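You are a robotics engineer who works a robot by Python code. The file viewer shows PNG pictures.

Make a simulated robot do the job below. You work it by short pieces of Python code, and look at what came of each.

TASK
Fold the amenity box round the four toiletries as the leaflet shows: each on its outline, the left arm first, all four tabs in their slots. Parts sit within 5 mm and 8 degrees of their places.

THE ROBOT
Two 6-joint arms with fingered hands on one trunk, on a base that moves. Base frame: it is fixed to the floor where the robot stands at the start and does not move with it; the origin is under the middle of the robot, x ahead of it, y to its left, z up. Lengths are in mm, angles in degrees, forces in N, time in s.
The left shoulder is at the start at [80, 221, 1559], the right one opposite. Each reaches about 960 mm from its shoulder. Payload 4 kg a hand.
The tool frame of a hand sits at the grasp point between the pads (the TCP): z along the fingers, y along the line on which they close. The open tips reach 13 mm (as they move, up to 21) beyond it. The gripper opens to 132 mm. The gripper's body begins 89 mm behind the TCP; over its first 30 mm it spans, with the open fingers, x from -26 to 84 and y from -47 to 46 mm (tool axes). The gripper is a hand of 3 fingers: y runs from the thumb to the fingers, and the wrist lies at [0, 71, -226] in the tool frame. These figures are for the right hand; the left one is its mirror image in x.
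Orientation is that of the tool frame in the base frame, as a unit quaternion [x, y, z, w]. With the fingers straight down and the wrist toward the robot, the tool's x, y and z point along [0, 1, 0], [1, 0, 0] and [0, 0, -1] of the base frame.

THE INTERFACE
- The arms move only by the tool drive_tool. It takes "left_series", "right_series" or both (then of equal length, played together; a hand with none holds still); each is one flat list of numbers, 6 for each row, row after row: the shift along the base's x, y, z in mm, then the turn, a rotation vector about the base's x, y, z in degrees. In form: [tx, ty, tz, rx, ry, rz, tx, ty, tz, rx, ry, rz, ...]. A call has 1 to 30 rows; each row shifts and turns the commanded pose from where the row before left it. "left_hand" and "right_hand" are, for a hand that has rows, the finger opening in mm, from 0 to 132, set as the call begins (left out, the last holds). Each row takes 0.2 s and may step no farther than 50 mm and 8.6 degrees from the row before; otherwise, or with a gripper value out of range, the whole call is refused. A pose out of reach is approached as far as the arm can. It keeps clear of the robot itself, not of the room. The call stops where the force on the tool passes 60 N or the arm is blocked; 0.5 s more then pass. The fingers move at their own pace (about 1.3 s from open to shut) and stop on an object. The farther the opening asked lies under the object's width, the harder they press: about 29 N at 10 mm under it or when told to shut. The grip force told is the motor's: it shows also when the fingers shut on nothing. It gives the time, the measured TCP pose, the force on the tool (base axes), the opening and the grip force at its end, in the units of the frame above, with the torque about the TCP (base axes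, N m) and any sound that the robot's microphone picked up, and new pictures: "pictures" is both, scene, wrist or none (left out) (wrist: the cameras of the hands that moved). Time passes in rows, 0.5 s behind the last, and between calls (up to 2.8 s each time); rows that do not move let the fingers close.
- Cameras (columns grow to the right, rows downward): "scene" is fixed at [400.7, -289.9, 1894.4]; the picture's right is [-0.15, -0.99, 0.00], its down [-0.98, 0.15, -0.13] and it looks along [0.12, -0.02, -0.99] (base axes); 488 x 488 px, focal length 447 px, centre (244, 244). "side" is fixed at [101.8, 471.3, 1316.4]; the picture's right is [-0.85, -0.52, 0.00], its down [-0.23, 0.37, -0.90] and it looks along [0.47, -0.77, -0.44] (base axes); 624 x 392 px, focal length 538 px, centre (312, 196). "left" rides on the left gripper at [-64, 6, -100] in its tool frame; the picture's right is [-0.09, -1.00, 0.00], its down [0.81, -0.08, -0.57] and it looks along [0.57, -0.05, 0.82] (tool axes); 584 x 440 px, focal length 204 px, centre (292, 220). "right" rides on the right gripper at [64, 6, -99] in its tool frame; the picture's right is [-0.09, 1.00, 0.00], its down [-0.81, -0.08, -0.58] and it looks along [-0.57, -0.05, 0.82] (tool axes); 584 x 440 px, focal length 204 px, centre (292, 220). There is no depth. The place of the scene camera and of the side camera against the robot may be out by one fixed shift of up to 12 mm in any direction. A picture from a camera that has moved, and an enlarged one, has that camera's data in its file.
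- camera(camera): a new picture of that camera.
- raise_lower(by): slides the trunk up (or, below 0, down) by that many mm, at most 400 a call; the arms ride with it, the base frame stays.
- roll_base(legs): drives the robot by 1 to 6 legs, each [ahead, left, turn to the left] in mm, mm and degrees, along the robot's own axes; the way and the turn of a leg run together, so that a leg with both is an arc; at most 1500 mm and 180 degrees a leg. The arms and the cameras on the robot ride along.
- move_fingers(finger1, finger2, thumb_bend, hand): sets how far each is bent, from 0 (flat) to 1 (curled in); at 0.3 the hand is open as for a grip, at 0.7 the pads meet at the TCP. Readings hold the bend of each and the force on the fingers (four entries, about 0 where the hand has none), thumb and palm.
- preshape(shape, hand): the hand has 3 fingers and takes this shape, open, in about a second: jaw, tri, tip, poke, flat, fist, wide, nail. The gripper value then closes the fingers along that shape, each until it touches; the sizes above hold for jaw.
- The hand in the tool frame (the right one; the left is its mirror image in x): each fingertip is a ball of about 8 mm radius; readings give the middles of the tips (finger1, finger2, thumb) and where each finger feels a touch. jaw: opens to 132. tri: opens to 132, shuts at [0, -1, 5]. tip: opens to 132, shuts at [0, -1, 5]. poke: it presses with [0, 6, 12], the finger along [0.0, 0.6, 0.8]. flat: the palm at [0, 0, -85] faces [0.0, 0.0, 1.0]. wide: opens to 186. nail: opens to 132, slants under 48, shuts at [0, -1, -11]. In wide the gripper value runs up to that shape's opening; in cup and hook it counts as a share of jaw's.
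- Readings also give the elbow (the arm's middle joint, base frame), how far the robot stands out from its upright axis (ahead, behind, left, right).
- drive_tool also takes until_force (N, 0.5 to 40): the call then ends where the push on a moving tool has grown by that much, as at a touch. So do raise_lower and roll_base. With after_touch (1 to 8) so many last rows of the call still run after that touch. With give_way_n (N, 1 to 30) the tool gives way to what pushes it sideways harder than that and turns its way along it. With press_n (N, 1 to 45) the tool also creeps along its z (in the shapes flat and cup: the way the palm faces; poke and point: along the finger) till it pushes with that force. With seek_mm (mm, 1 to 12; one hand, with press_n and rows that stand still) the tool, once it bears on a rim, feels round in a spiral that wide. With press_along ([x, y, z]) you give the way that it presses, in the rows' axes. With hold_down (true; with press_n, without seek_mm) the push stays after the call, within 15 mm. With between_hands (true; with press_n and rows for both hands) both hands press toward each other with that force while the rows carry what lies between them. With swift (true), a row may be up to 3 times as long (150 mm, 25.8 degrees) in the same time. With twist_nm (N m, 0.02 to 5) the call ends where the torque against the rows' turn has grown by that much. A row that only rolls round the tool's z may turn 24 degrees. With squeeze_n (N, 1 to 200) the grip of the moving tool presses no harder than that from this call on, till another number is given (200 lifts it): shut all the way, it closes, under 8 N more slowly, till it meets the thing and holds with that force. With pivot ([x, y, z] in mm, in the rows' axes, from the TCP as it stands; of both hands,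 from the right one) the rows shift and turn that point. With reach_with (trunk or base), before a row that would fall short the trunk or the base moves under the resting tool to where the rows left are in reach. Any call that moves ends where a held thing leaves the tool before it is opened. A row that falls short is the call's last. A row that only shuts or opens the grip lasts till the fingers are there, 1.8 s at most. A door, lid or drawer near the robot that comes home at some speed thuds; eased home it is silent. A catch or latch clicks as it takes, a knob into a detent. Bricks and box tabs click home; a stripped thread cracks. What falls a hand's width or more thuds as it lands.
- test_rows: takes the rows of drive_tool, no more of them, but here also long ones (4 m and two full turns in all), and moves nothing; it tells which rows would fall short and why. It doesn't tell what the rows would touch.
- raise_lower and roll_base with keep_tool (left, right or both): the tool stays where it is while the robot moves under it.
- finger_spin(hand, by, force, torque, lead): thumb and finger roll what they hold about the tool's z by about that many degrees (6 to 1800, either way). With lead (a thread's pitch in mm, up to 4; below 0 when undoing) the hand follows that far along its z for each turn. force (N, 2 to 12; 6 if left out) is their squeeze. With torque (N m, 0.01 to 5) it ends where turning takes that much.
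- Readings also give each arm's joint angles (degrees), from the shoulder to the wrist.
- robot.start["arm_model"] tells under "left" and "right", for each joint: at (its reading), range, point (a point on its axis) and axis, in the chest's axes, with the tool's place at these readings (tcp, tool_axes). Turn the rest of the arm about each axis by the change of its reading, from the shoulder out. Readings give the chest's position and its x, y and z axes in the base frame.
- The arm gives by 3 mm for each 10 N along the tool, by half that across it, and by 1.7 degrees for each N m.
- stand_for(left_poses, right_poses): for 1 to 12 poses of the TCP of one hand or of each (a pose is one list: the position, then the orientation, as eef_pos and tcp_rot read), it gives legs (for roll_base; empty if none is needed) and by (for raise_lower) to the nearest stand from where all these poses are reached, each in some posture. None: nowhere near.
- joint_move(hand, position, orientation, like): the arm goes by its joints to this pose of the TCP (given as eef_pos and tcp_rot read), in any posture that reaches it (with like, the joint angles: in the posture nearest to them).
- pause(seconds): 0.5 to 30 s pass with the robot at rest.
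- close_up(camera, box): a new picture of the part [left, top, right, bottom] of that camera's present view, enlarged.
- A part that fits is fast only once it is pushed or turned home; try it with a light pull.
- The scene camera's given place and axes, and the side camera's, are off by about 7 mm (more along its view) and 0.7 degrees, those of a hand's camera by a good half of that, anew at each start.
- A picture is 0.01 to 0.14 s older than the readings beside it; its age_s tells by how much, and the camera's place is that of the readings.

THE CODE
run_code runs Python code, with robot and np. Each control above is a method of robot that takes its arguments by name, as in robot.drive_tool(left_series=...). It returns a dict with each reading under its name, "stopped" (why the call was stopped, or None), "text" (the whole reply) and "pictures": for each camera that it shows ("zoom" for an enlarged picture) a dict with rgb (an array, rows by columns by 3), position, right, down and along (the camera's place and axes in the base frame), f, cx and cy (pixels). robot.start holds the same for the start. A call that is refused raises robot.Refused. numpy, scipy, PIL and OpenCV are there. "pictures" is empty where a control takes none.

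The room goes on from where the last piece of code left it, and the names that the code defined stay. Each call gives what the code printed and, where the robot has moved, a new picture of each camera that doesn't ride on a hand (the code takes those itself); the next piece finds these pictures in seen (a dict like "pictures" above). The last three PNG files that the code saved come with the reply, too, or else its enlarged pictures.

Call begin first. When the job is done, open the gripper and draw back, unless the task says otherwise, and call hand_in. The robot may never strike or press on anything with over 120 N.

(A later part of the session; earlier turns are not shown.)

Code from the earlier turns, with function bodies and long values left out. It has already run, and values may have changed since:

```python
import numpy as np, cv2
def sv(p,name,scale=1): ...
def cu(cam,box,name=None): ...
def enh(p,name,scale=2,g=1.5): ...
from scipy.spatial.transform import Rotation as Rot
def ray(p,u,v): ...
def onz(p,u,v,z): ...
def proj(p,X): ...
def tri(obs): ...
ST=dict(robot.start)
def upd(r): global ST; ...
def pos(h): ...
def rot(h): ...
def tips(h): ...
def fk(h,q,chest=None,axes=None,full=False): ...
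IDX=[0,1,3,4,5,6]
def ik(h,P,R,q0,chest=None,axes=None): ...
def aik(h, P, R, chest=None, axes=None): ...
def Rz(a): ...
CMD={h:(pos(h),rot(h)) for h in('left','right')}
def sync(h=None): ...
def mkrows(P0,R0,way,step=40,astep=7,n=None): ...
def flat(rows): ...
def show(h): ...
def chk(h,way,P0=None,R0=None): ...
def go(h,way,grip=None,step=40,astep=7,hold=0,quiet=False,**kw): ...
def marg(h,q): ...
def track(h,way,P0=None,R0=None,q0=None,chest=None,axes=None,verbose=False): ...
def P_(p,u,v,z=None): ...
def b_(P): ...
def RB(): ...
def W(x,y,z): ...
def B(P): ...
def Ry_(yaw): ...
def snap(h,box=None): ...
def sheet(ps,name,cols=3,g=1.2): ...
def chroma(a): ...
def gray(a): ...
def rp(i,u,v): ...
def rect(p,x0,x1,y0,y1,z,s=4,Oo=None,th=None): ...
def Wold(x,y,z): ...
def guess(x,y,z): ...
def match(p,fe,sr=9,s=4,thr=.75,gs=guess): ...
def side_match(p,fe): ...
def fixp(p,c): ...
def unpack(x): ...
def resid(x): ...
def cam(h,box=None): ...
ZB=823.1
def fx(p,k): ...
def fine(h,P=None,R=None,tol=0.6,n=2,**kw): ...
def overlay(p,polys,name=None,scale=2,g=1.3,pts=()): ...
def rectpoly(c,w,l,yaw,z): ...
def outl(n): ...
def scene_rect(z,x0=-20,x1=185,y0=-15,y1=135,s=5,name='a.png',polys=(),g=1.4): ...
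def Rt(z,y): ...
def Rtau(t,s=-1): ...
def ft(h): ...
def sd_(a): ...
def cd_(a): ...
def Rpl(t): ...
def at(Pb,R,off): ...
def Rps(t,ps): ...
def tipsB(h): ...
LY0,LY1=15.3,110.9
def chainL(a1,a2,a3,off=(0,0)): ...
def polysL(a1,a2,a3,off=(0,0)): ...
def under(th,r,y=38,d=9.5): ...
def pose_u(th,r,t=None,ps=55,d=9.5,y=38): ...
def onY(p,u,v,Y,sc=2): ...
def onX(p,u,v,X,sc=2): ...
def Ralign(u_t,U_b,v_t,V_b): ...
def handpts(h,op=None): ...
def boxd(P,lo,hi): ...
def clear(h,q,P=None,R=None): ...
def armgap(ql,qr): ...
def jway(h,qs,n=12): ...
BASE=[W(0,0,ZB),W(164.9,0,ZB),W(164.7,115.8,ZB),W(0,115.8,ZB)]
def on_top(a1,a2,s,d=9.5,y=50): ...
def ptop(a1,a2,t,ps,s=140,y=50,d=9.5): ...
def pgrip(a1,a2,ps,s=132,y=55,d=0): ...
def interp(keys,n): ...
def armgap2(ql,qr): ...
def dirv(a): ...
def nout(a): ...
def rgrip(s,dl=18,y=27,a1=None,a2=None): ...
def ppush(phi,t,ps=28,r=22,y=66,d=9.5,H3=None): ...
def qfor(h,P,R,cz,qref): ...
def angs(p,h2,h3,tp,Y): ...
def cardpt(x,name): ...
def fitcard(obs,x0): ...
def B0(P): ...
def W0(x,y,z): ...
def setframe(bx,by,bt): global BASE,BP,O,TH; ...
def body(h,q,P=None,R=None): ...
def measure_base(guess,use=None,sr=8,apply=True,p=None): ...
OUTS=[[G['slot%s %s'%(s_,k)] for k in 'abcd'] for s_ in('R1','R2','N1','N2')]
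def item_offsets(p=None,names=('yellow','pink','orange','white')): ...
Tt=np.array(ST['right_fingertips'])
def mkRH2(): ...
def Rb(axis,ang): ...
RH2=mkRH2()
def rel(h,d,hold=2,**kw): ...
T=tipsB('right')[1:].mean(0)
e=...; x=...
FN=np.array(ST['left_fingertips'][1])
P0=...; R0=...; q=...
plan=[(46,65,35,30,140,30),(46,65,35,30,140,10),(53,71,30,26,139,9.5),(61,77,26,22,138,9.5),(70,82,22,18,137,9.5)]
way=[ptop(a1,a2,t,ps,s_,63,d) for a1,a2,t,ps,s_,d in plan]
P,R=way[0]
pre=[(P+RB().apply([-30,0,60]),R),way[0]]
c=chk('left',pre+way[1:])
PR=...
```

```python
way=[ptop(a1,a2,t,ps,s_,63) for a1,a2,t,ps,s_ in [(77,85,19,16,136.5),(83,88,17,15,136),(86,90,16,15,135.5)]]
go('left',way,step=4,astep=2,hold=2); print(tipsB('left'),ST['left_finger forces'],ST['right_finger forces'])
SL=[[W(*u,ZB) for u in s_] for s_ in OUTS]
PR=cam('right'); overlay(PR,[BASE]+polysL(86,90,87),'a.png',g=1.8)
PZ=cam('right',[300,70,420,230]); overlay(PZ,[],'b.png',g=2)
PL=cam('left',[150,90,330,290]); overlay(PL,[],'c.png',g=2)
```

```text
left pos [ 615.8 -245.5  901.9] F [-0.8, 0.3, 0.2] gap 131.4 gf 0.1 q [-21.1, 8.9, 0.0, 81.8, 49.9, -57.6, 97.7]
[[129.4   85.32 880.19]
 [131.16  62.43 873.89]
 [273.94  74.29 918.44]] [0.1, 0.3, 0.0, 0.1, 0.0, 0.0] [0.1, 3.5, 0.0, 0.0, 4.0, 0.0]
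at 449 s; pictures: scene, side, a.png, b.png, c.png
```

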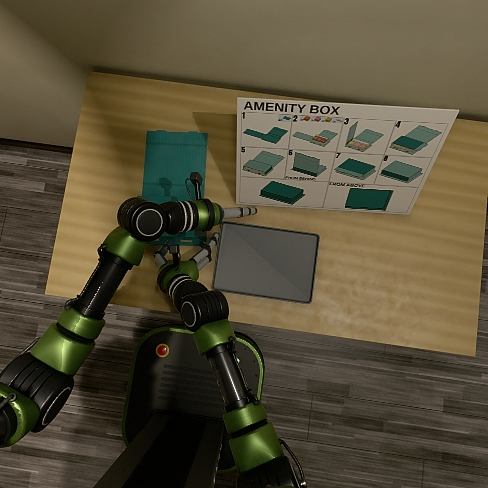

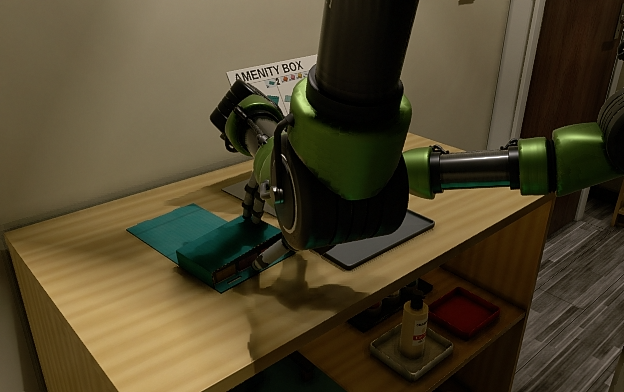

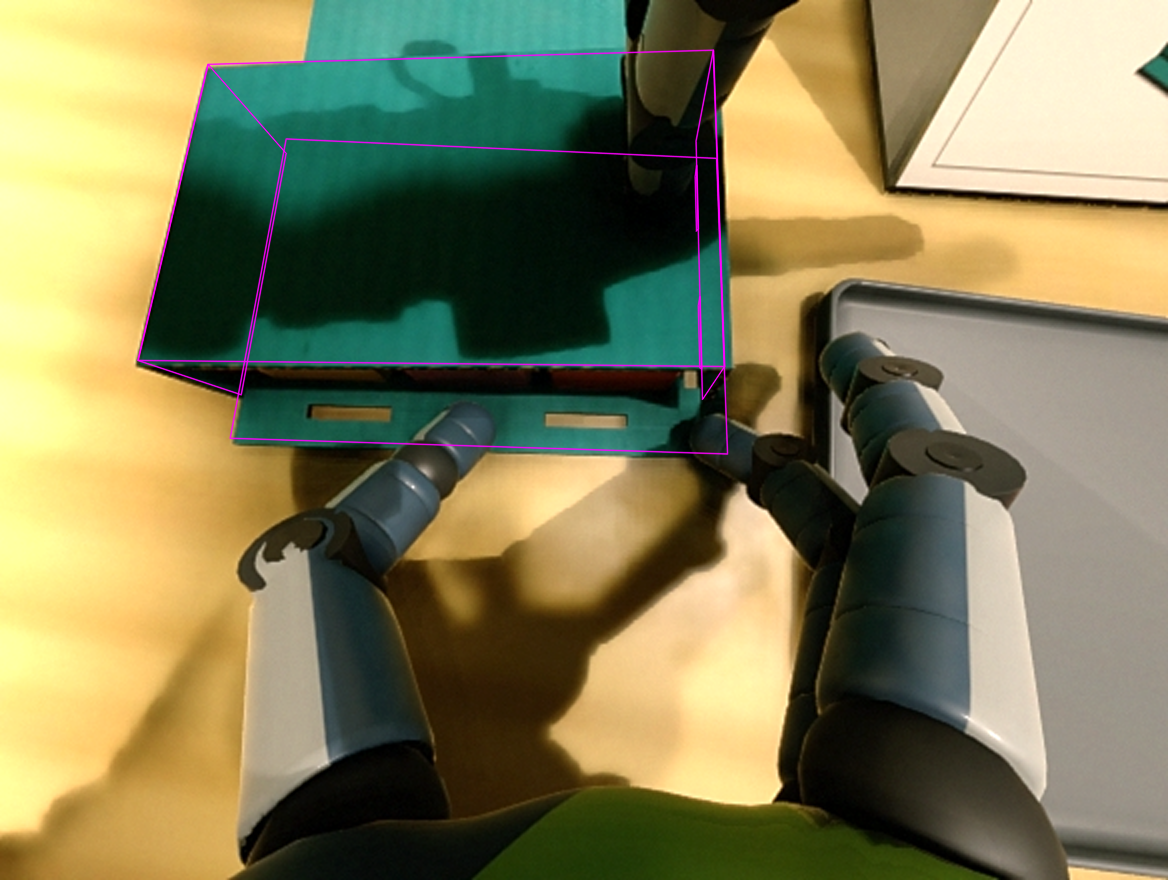

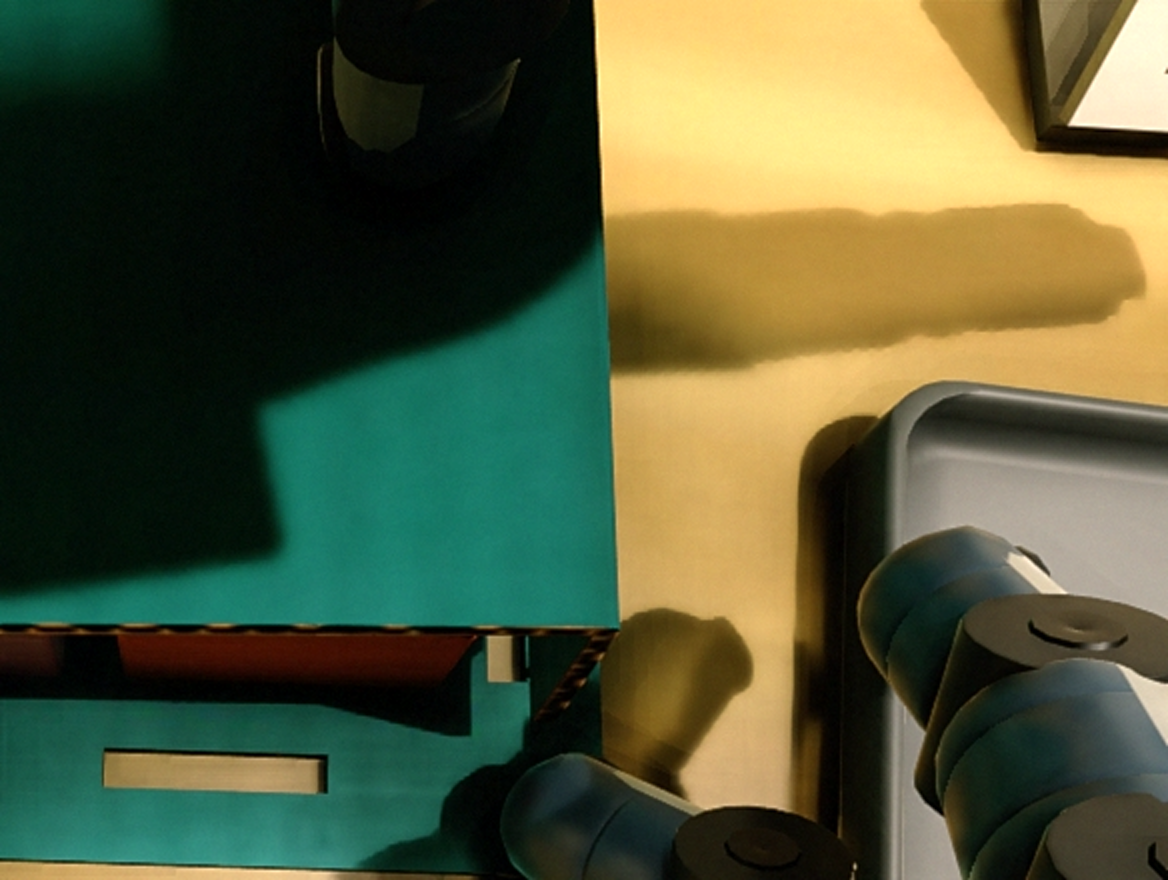

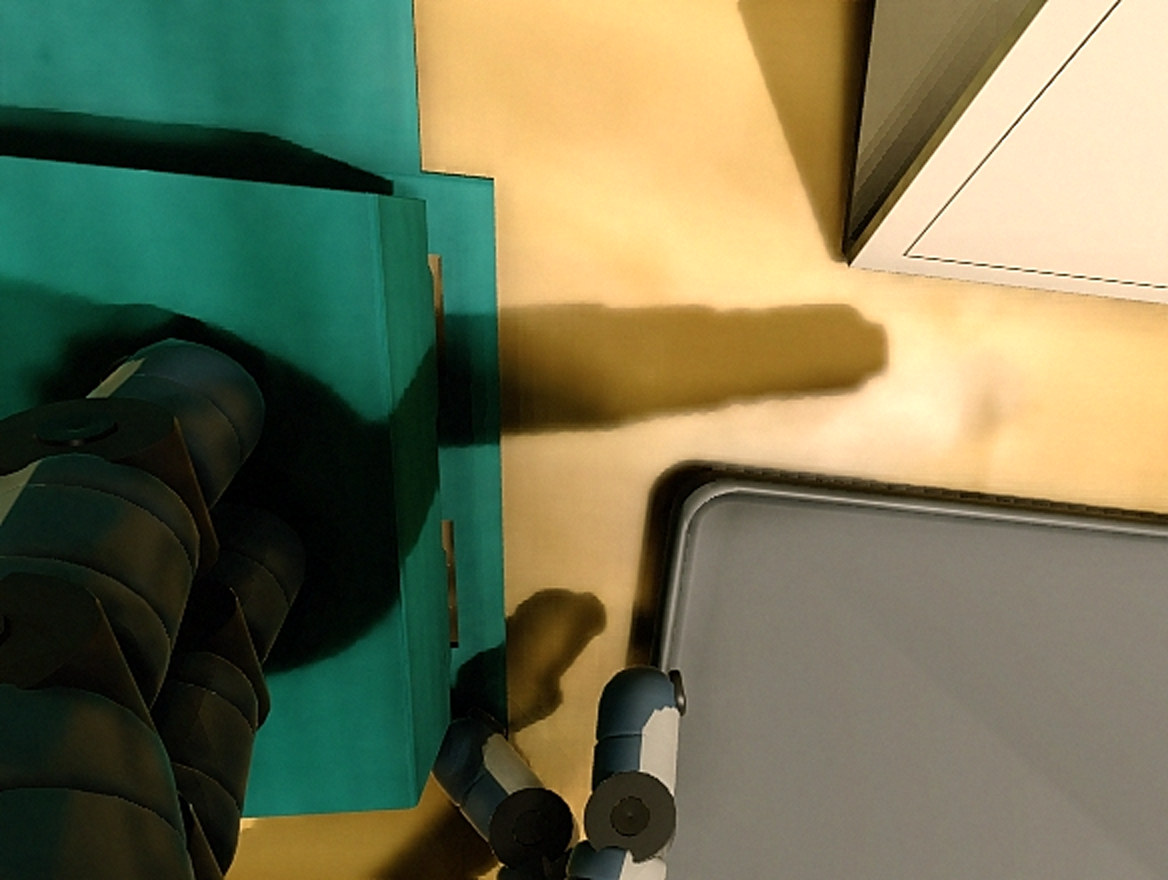

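```python
rel('left',[0.8,0,-5.5],step=1.5); print(tipsB('left')[1],ST['left_finger forces'])
PZ=cam('right',[320,150,400,210]); overlay(PZ,[],'b.png',g=2.5)
PL=cam('left',[200,120,320,260]); overlay(PL,[],'c.png',g=2.2); print(B(PL['position']))
```

```text
[132.76  61.81 868.21] [0.0, 0.4, 0.1, 0.0, 0.0, 0.0]
[ 168.51  112.31 1001.14]
at 450 s; pictures: scene, side, b.png, c.png
```

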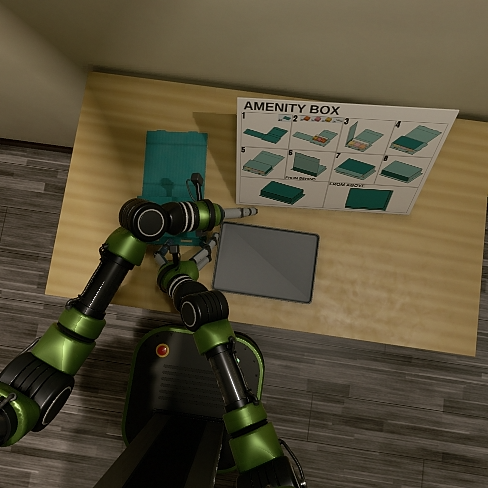

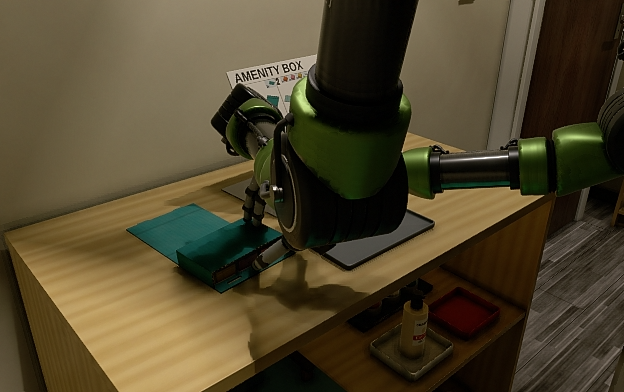

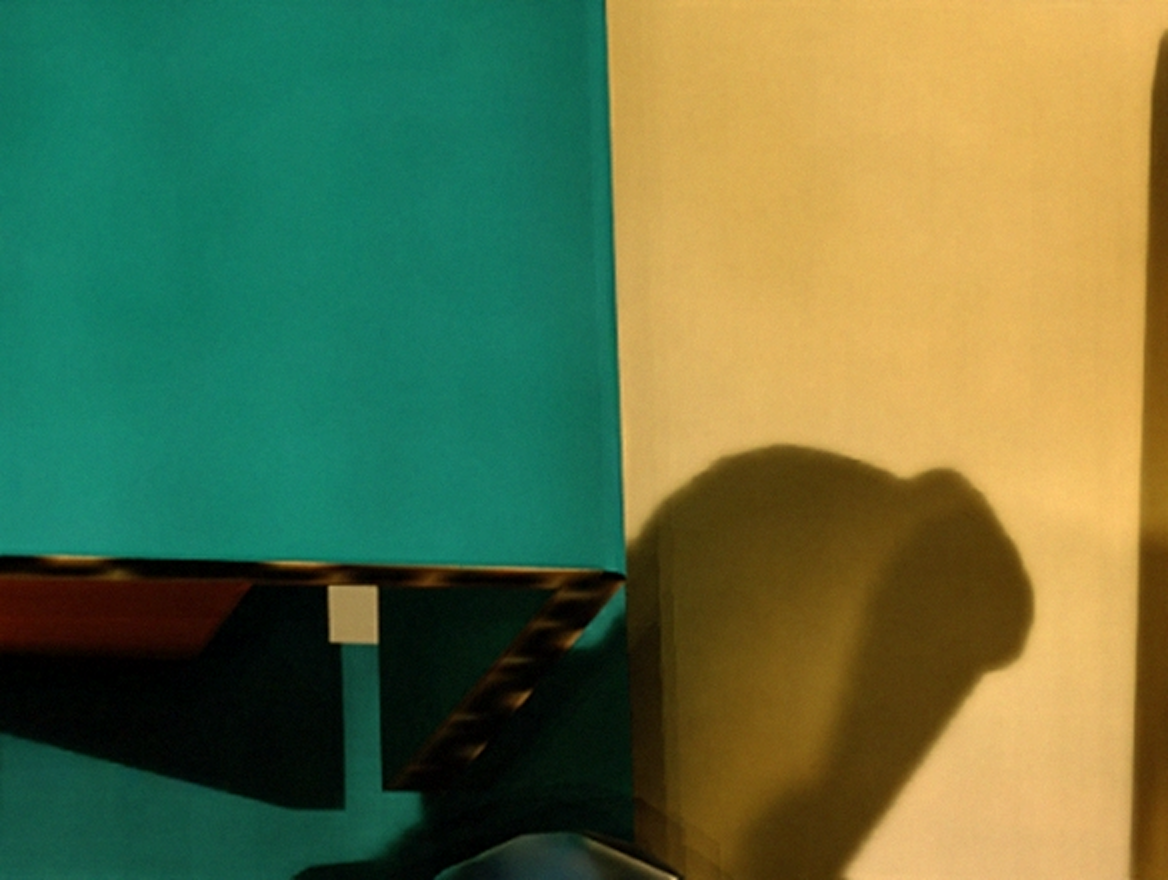

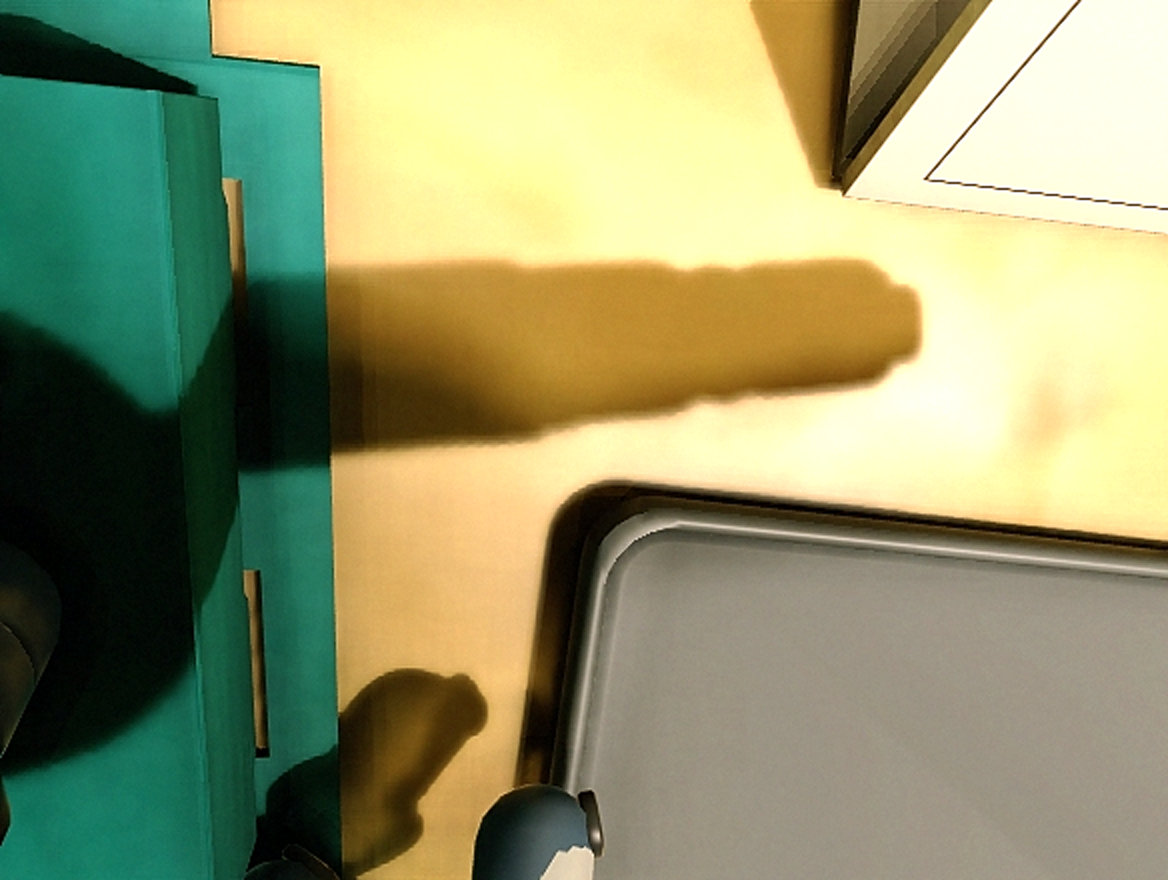

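```python
rel('left',[0.9,0,-1.5],step=1)
r=go('left',[(CMD['left'][0]+RB().apply([0.3,0,-10]),None)],step=0.8,until_force=6,hold=1); print(tipsB('left')[1],ST['left_finger forces'])
print([l for l in r['text'].split('\n') if not l.startswith(('left_','right_','chest','robot','trunk','stands'))])
PZ=cam('right',[320,150,400,210]); overlay(PZ,[],'b.png',g=2.5)
PL=cam('left',[200,120,320,260]); overlay(PL,[],'c.png',g=2.2)
```

```text
['heard: click, click', "stopped in row 10 (left hand): the force on the tool changed by as much as was asked; the commanded pose now lies on the row's line, as far along as the tool got"]
STOPPED stopped in row 10 (left hand): the force on the tool changed by as much as was asked; the commanded pose now lies on the row's line, as far along as the tool got
left pos [ 615.  -249.1  889.4] F [0.3, 0.2, 0.8] gap 131.4 gf 0.1 q [-21.5, 9.4, 0.0, 79.3, 50.2, -56.2, 96.5]
[134.64  62.22 861.97] [0.0, 0.6, 0.0, 0.0, 0.0, 0.1]
['clock: 453.4', "left joints allow a turn about the tool's z of: [300.0, -50.0]", 'heard: click, click', "stopped in row 10 (left hand): the force on the tool changed by as much as was asked; the commanded pose now lies on the row's line, as far along as the tool got"]
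at 453 s; pictures: scene, side, b.png, c.png
```

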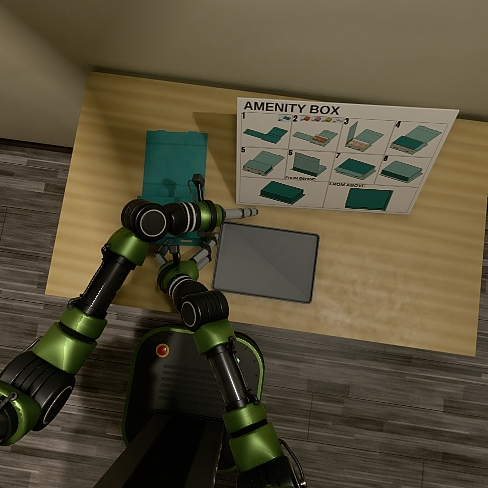

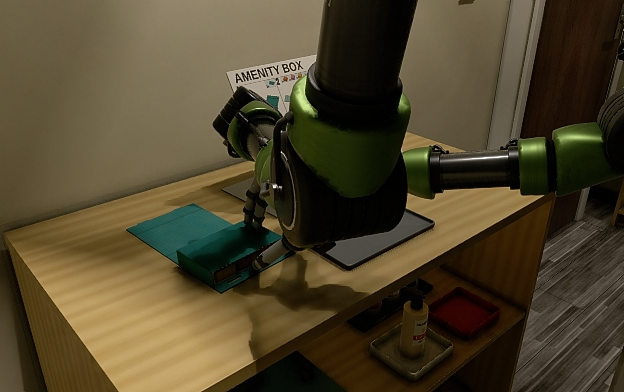

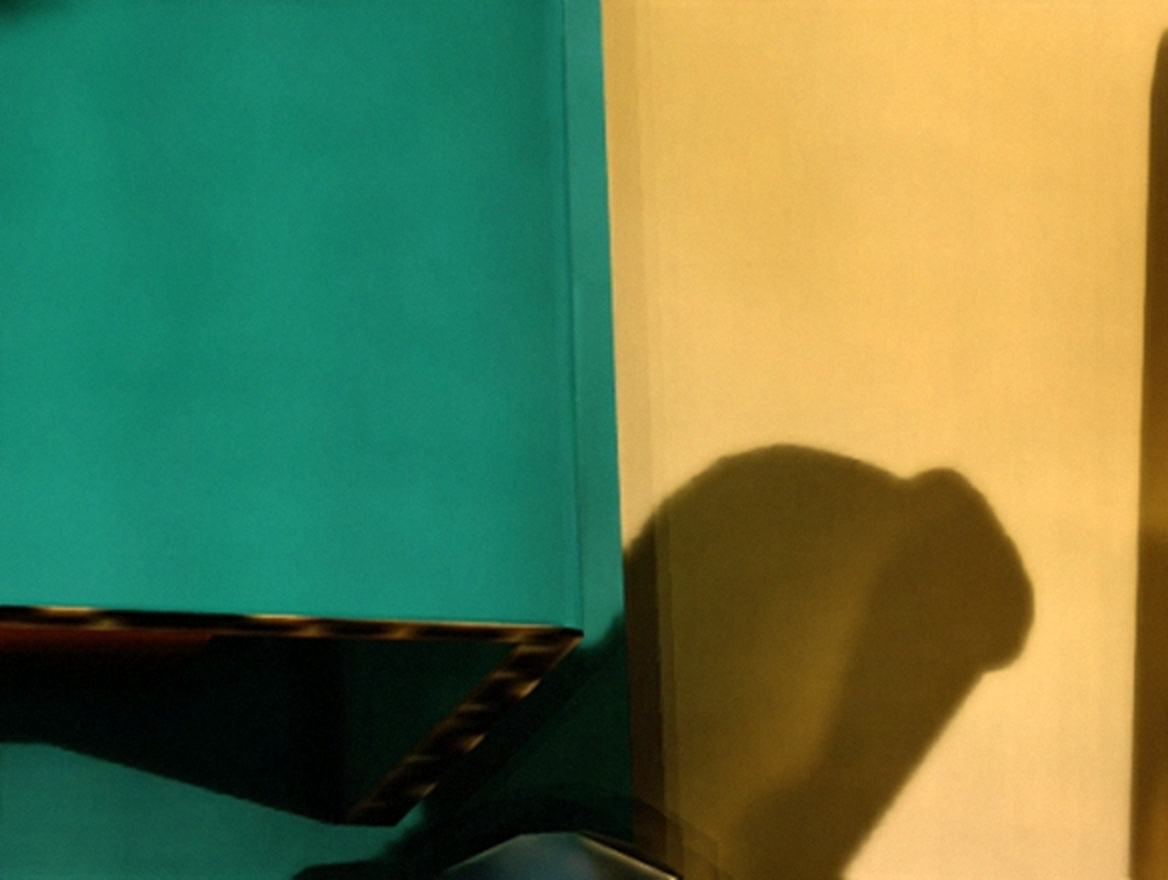

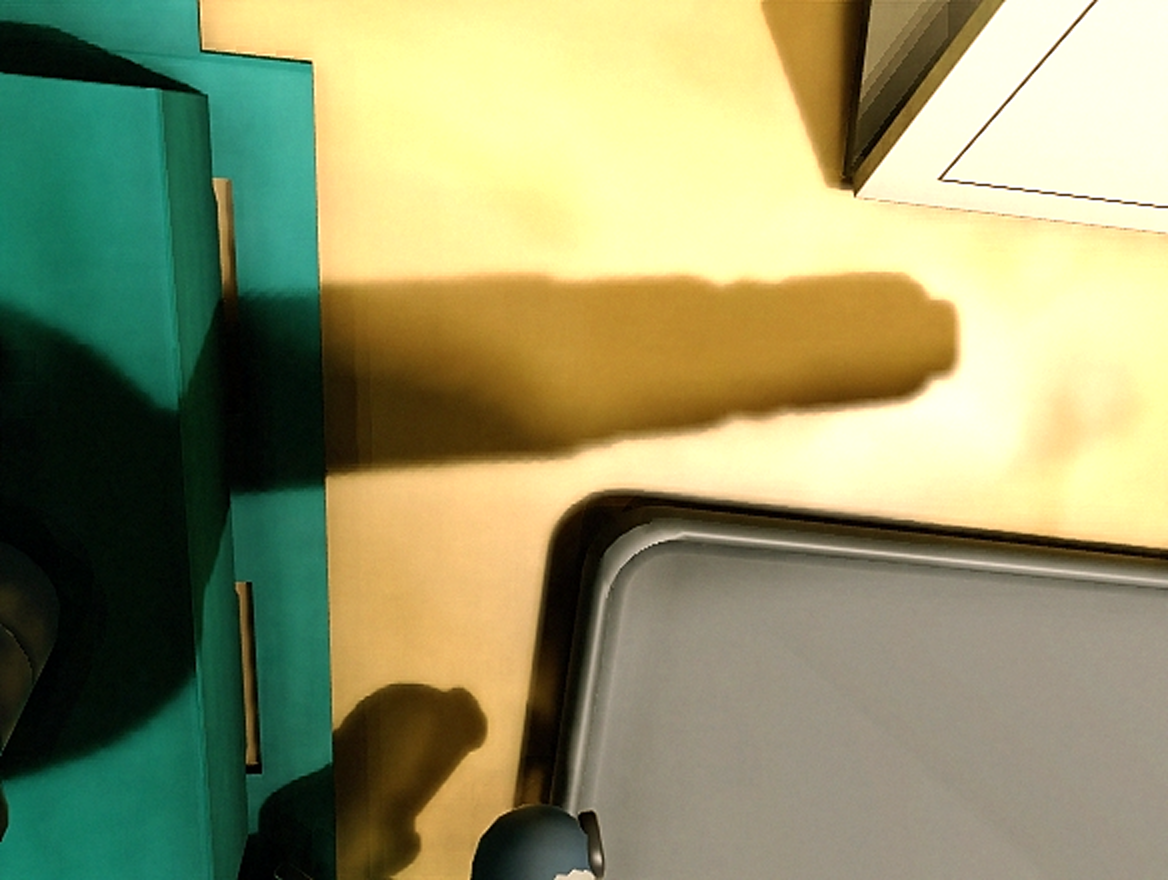

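```python
r=rel('left',[0,0,25],step=3); print([l for l in r['text'].split('\n') if 'heard' in l])
PR=cam('right'); overlay(PR,[BASE]+polysL(90,90,90),'a.png',g=1.8)
go('left',[(W(60,160,930),Rps(0,20))],step=20)
PL=cam('left'); overlay(PL,[BASE],'c.png',g=1.4)
```

```text
[]
left pos [ 729.7 -123.8  929.1] F [0.1, 0.6, -0.3] gap 131.4 gf 0.1 q [-7.7, 14.1, 0.0, 82.8, 37.5, -71.7, 91.6]
at 458 s; pictures: scene, side, a.png, c.png
```

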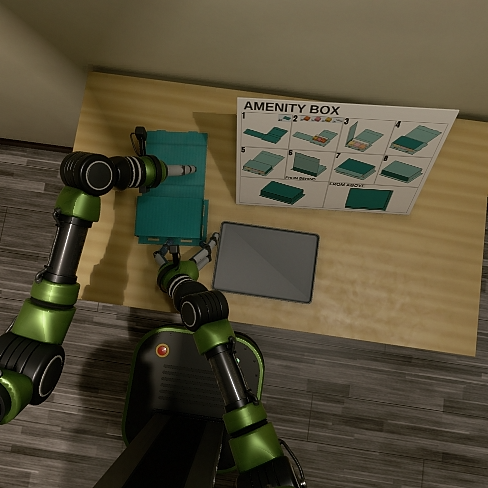

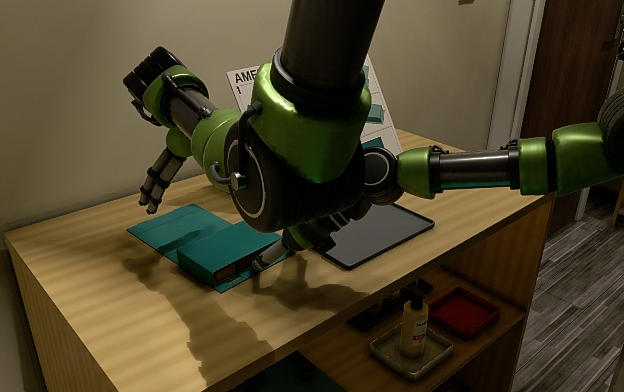

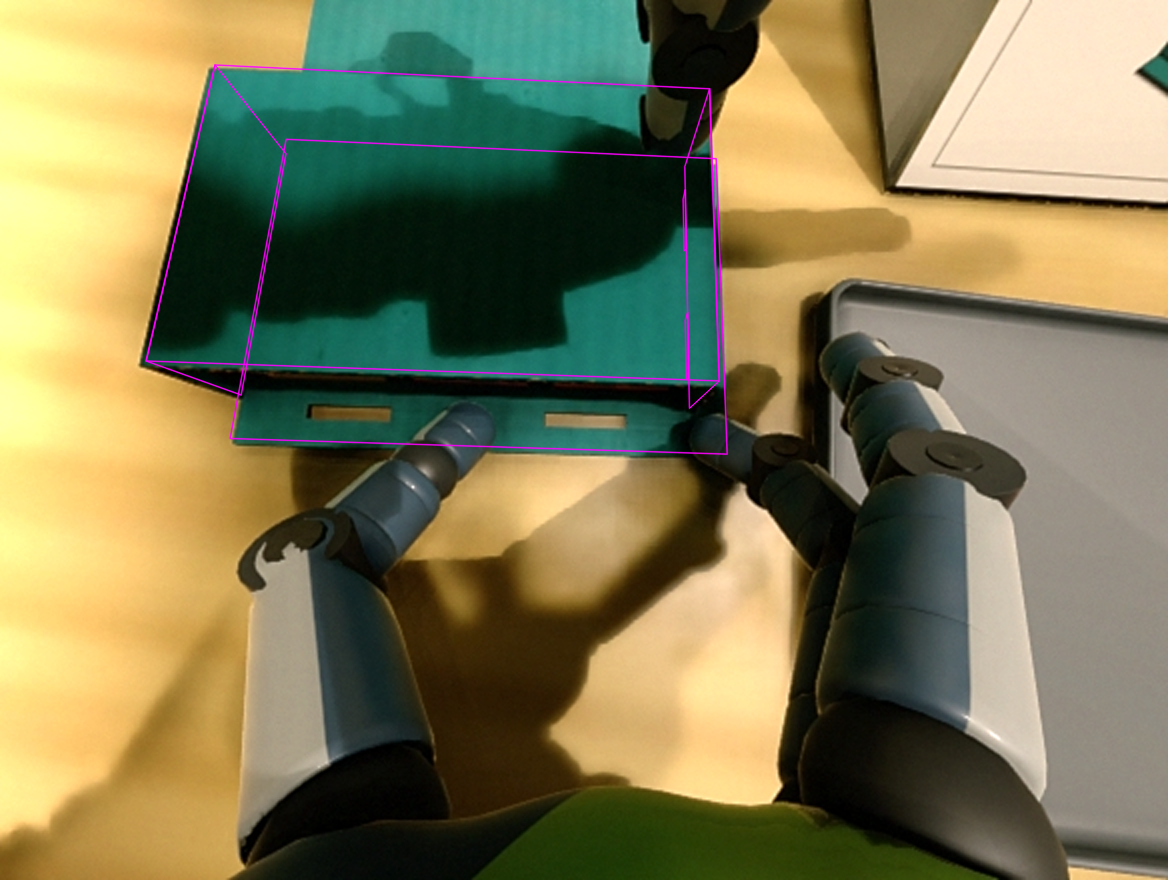

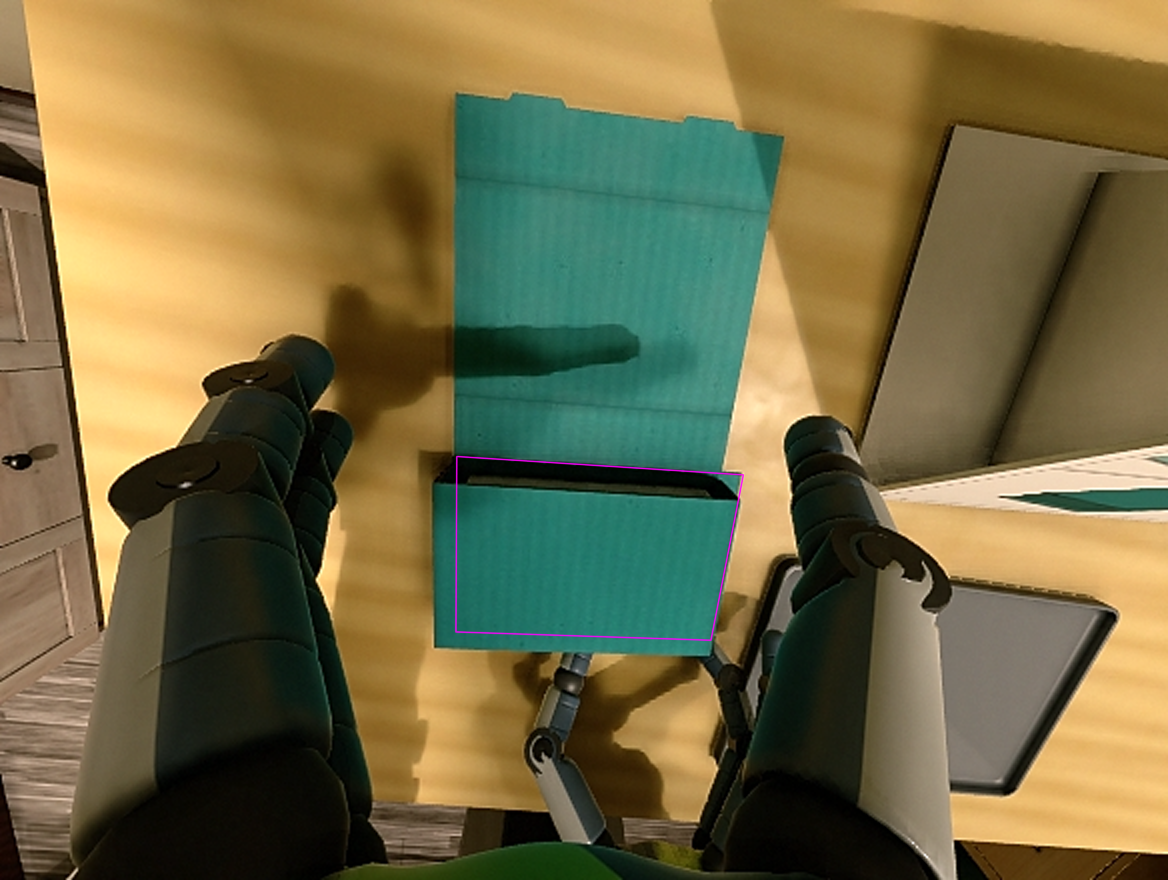

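```python
def toolpt(p,u,v,xplane):
    o,d=ray(p,u/2,v/2); Ri=p['tR'].inv(); o=Ri.apply(o-p['tp']); d=Ri.apply(d); return o+d*(xplane-o[0])/d[0]
print(toolpt(PL,247,379,-21),toolpt(PL,182,478,-24),ft('left'))
measure_base(BP,use=('NL','sN1','sN1b','sN2','sN2b','FendR','FR'))
def Rnail(t,gam,roll=0):
    R=Rb([0,0,1],gam)*Rpl(t)
    return Rot.from_rotvec(RB().apply([cd_(gam),sd_(gam),0])*roll,degrees=True)*R
ch0=list(ST['chest position'])
for cz in(1420,1360,1300):
    ST['chest position']=[ch0[0],ch0[1],cz]
    for gam in(15,30,45):
        R=Rnail(50,gam,5); q,m=qfor('left',at((-12,245,830),R,FN),R,cz,np.array([0,0,0,0,80,-90,80]))
        print(cz,gam,None if q is None else (np.round(q[IDX]),m,clear('left',q)))
    print('R',qfor('right',at((115,62,864),RH2,Tt[1]),RH2,cz,np.array([0,0,0,0,20,-50,90])))
ST['chest position']=ch0
print(RB().inv().apply(Rnail(50,30,5).apply(np.array(ST['left_fingertips']))))
```

```text
[-21.    69.25 -20.25] [-24.    55.48 -53.61] [[-11.5, 74.1, 4.8], [12.3, 74.1, 5.2], [-0.3, -75.4, 4.3]]
base [-8.42 -3.28  5.38] n 7 res 0.36 {'NL': ([0.2, 0.2], 0.99), 'FR': ([0.0, -0.2], 1.0), 'sN1': ([-0.2, 0.2], 0.99), 'sN1b': ([0.2, 0.2], 0.99), 'sN2': ([-0.2, 0.2], 0.99), 'sN2b': ([0.2, 0.2], 0.99), 'FendR': ([0.0, 0.2], 0.99)}
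1420 15 None
1420 30 (array([  9.,  30.,  43.,  98., -65.,  67.]), np.float64(41.142310212839206), {'table': 1, 'leaf': 194})
1420 45 (array([  7.,  22.,  57., 101., -47.,  70.]), np.float64(55.100457707171984), {'table': 1, 'leaf': 216})
R (array([-32.58,  -1.24,   0.  ,  96.49,  26.73, -49.17,  83.43]), np.float64(50.50972657474635))
1360 15 (array([ 11.,  36.,  43.,  92., -81.,  74.]), np.float64(34.314294951108664), {'table': 1, 'leaf': 175})
1360 30 (array([  9.,  26.,  60.,  92., -64.,  81.]), np.float64(50.841051503129364), {'table': 1, 'leaf': 194})
1360 45 (array([  7.,  19.,  71.,  90., -46.,  85.]), np.float64(68.77472270554964), {'table': 1, 'leaf': 216})
R (array([-32.58,  -0.61,   0.  , 105.83,  23.6 , -58.2 ,  88.69]), np.float64(41.17467243432418))
1300 15 (array([ 11.,  34.,  58.,  90., -81.,  87.]), np.float64(34.4421598895745), {'table': 1, 'leaf': 175})
1300 30 (array([  9.,  25.,  72.,  87., -64.,  93.]), np.float64(50.66738442519538), {'table': 1, 'leaf': 194})
1300 45 (array([  7.,  19.,  81.,  80., -47.,  99.]), np.float64(65.81331358281021), {'table': 1, 'leaf': 216})
R (array([-32.59,   1.61,   0.  , 113.63,  21.61, -67.46,  93.02]), np.float64(33.36701009510671))
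[[-46.4   -7.54 -58.62]
 [-34.29 -27.9  -60.95]
 [ 47.07  21.99  54.81]]
at 458 s; pictures: 532_zoom.png
```

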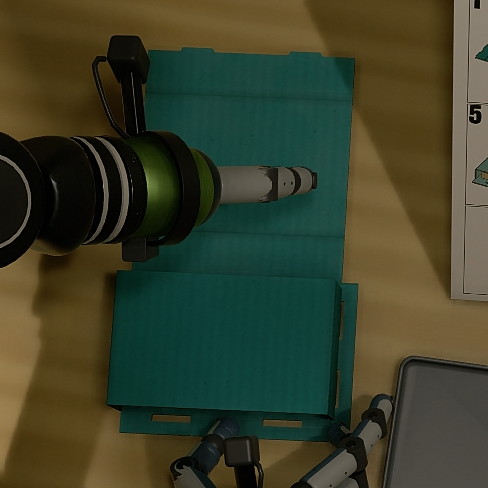

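```python
ps=[cam('scene'),cam('side'),cam('left'),cam('right')]
sheet(ps,'a.png',cols=2)
raw,p=scene_rect(ZB,x0=-60,x1=240,y0=-30,y1=330,s=3,name='b.png')
```

```text
at 458 s; pictures: a.png, b.png
```

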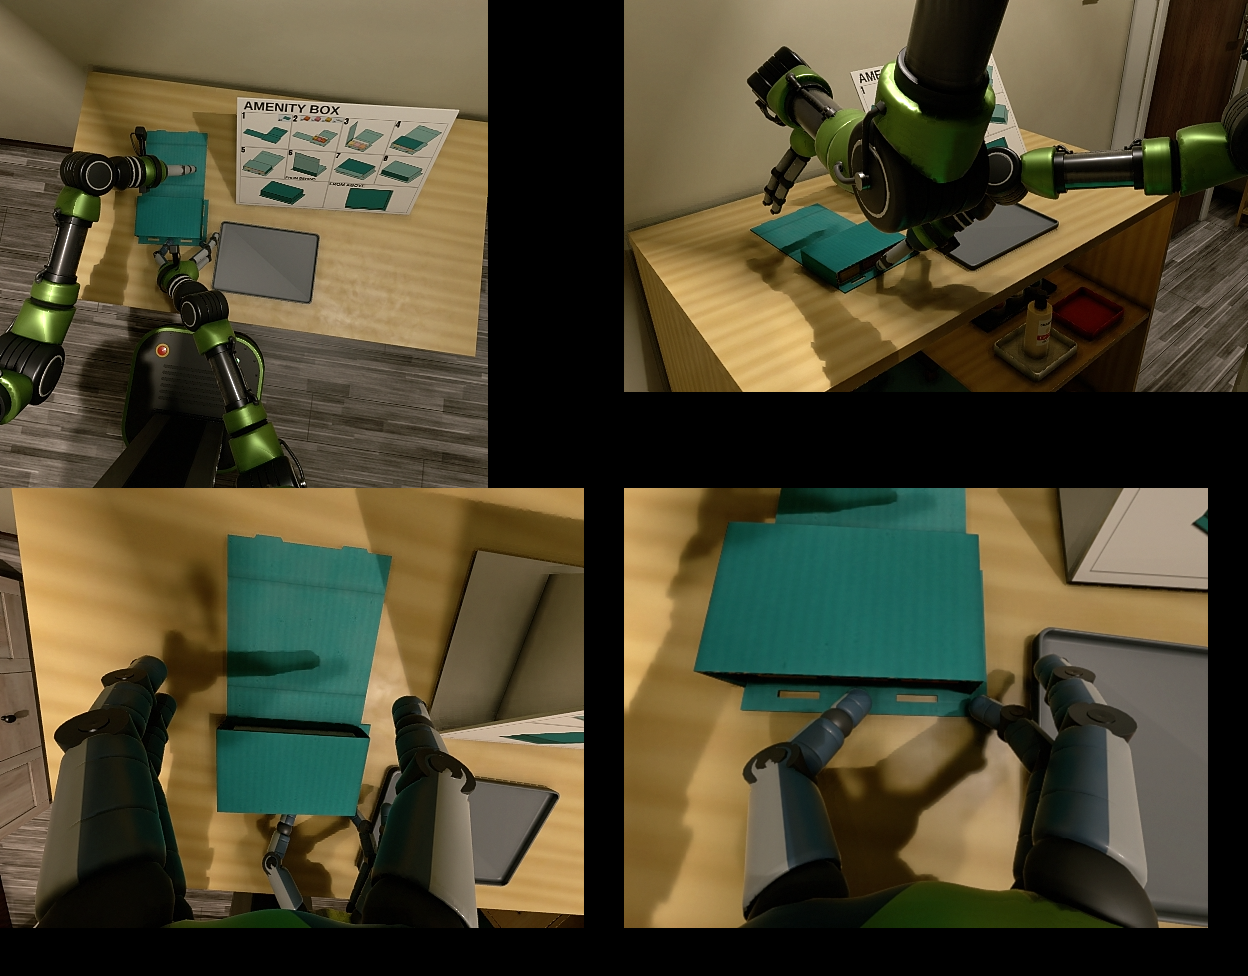

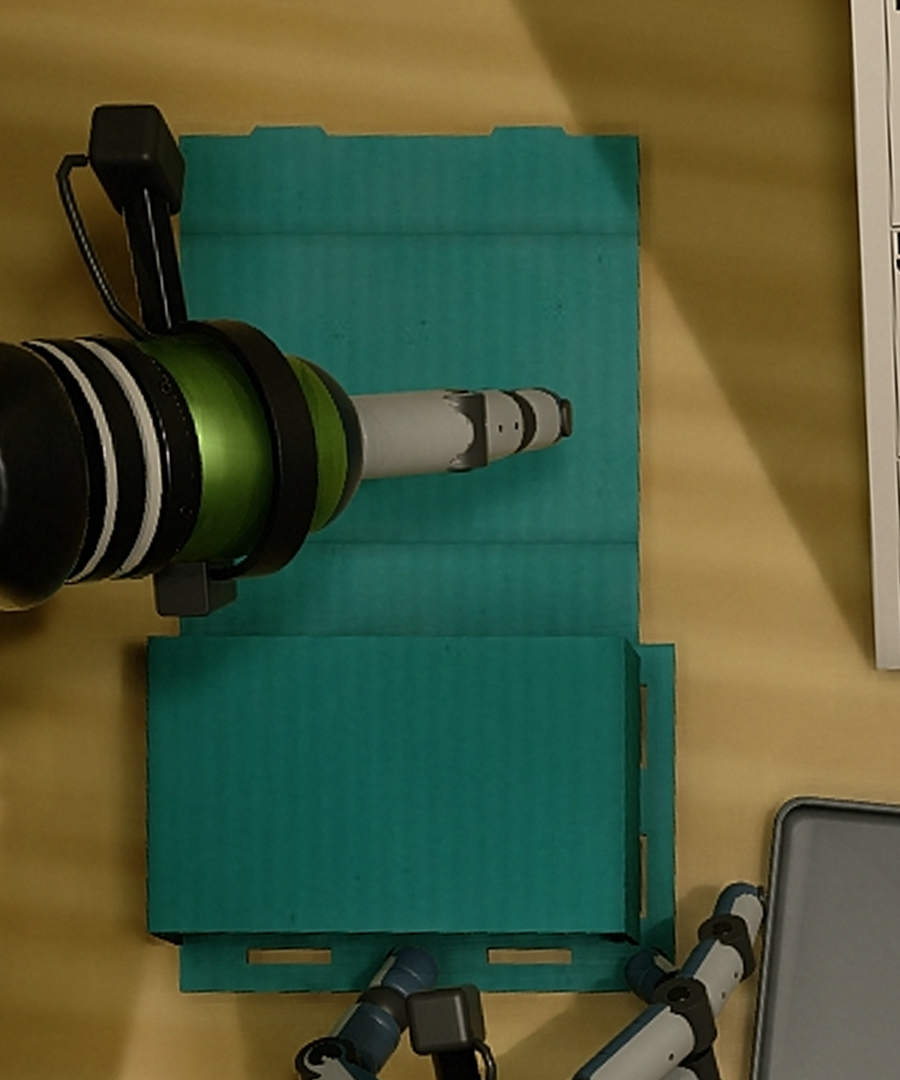

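```python
upd(robot.preshape(shape='nail',hand='left'))
print(ST['left_fingertips'],ST['left_bend'],ST['left_finger_gap'])
ps=[]
for g in (48,40,25):
    upd(robot.drive_tool(left_series=[0]*6*5,left_hand=g))
    print(g,ST['left_fingertips'],ST['left_bend'],ST['left_finger_gap'])
    ps.append(cam('left'))
    c=proj(ps[-1],pos('left')+rot('left').apply([0,0,-15])); print(c)
    ps.append(cam('left',[int(c[0]-110),int(c[1]-80),int(c[0]+110),int(c[1]+85)]))
sheet(ps,'a.png',cols=2,g=1.4)
print([p['rgb'].shape for p in ps], ST['right_force'])
```

```text
[[-11.5, 74.1, 4.8], [12.3, 74.1, 5.2], [-0.3, -75.4, 4.3]] [0.3, 0.3, 0.3] 131.4
48 [[-11.9, 32.4, -11.1], [12.2, 31.5, -10.7], [-0.3, -32.8, -12.1]] [0.59, 0.59, 0.48] 47.5
[286.54 232.91]
40 [[-12.7, 27.6, -10.2], [12.2, 28.0, -9.3], [-0.3, -28.8, -12.3]] [0.62, 0.62, 0.48] 39.2
[286.35 232.95]
25 [[-12.4, 20.1, -11.5], [11.9, 19.5, -11.1], [0.0, -22.2, -12.1]] [0.68, 0.68, 0.48] 25.0
[286.35 232.95]
[(440, 584, 3), (440, 584, 3), (440, 584, 3), (440, 584, 3), (440, 584, 3), (440, 584, 3)] [-1.2, 0.8, 8.0]
at 466 s; pictures: scene, side, a.png
```

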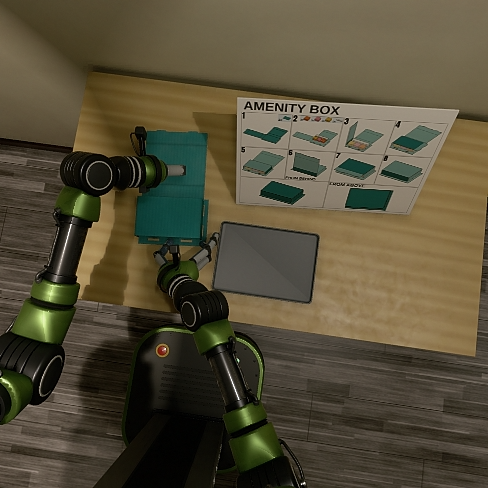

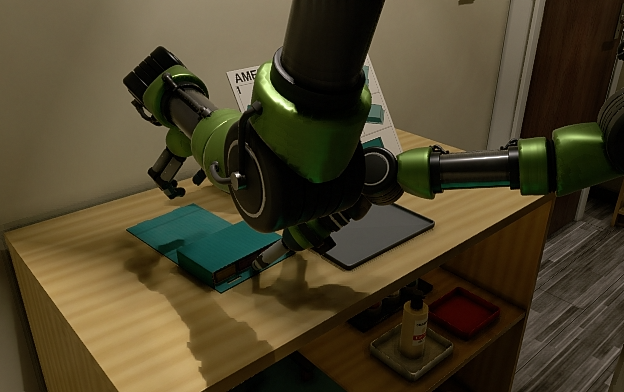

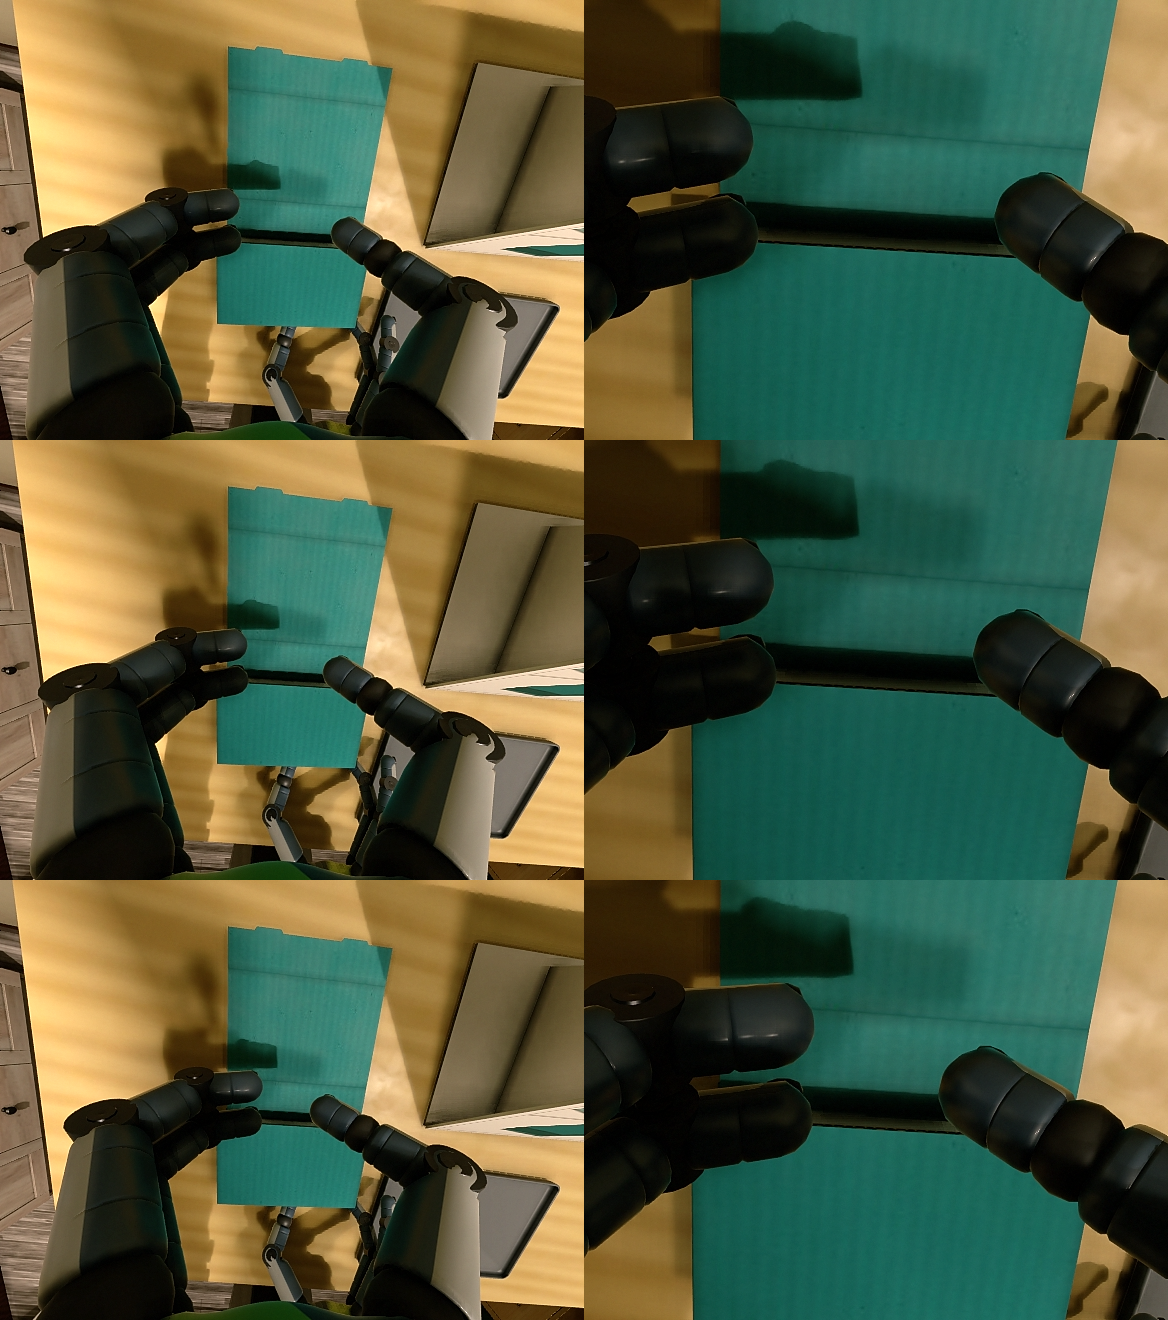

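```python
upd(robot.drive_tool(left_series=[0]*6*4,left_hand=46))
print(ST['left_fingertips'])
NL=np.array([12.2,30.7,-10.7])
ql=np.array(ST['left_joint angles']); qr=np.array(ST['right_joint angles'])
ch=np.array(ST['chest position'])
for nm,Pb,R in [('A%d t%d'%(y,t),(-8,y,830),Rps(t,2)) for y in(200,230,260) for t in(6,)]+[('B%d'%x,(x,293,830),Rt([0,-sd_(t),-cd_(t)],[0,cd_(t),-sd_(t)])) for x in(10,76) for t in (5,-10)]:
    P=at(Pb,R,NL)
    out=[]
    for cz in(1490,1440,1390,1340,1290):
        q,m=qfor('left',P,R,cz,ql)
        out.append((cz,None if q is None else q.round().astype(int).tolist(),round(m)))
    print(nm,out)
print(Tt)
```

```text
[[-12.4, 31.0, -11.3], [12.0, 31.0, -11.2], [-0.2, -31.4, -11.4]]
A200 t6 [(1490, None, -99), (1440, [0, 41, 0, 31, 48, -72, 79], 29), (1390, [0, 36, 0, 49, 46, -81, 89], 34), (1340, [0, 34, 0, 60, 46, -88, 95], 27), (1290, [0, 35, 0, 67, 46, -93, 101], 22)]
A230 t6 [(1490, None, -99), (1440, None, -99), (1390, [0, 45, 0, 32, 47, -76, 83], 30), (1340, [0, 41, 0, 48, 46, -84, 91], 31), (1290, [0, 41, 0, 57, 45, -90, 98], 25)]
A260 t6 [(1490, None, -99), (1440, None, -99), (1390, None, -99), (1340, [1, 52, 0, 28, 47, -78, 85], 26), (1290, [1, 48, 0, 43, 46, -86, 93], 29)]
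B10 [(1490, None, -99), (1440, None, -99), (1390, None, -99), (1340, None, -99), (1290, None, -99)]
B10 [(1490, None, -99), (1440, None, -99), (1390, None, -99), (1340, None, -99), (1290, None, -99)]
B76 [(1490, None, -99), (1440, None, -99), (1390, None, -99), (1340, None, -99), (1290, None, -99)]
B76 [(1490, None, -99), (1440, None, -99), (1390, None, -99), (1340, None, -99), (1290, None, -99)]
[[ 12.1  38.1   4.9]
 [-11.8  37.7   4.8]
 [ -0.3 -38.9   4. ]]
at 467 s; pictures: scene, side
```

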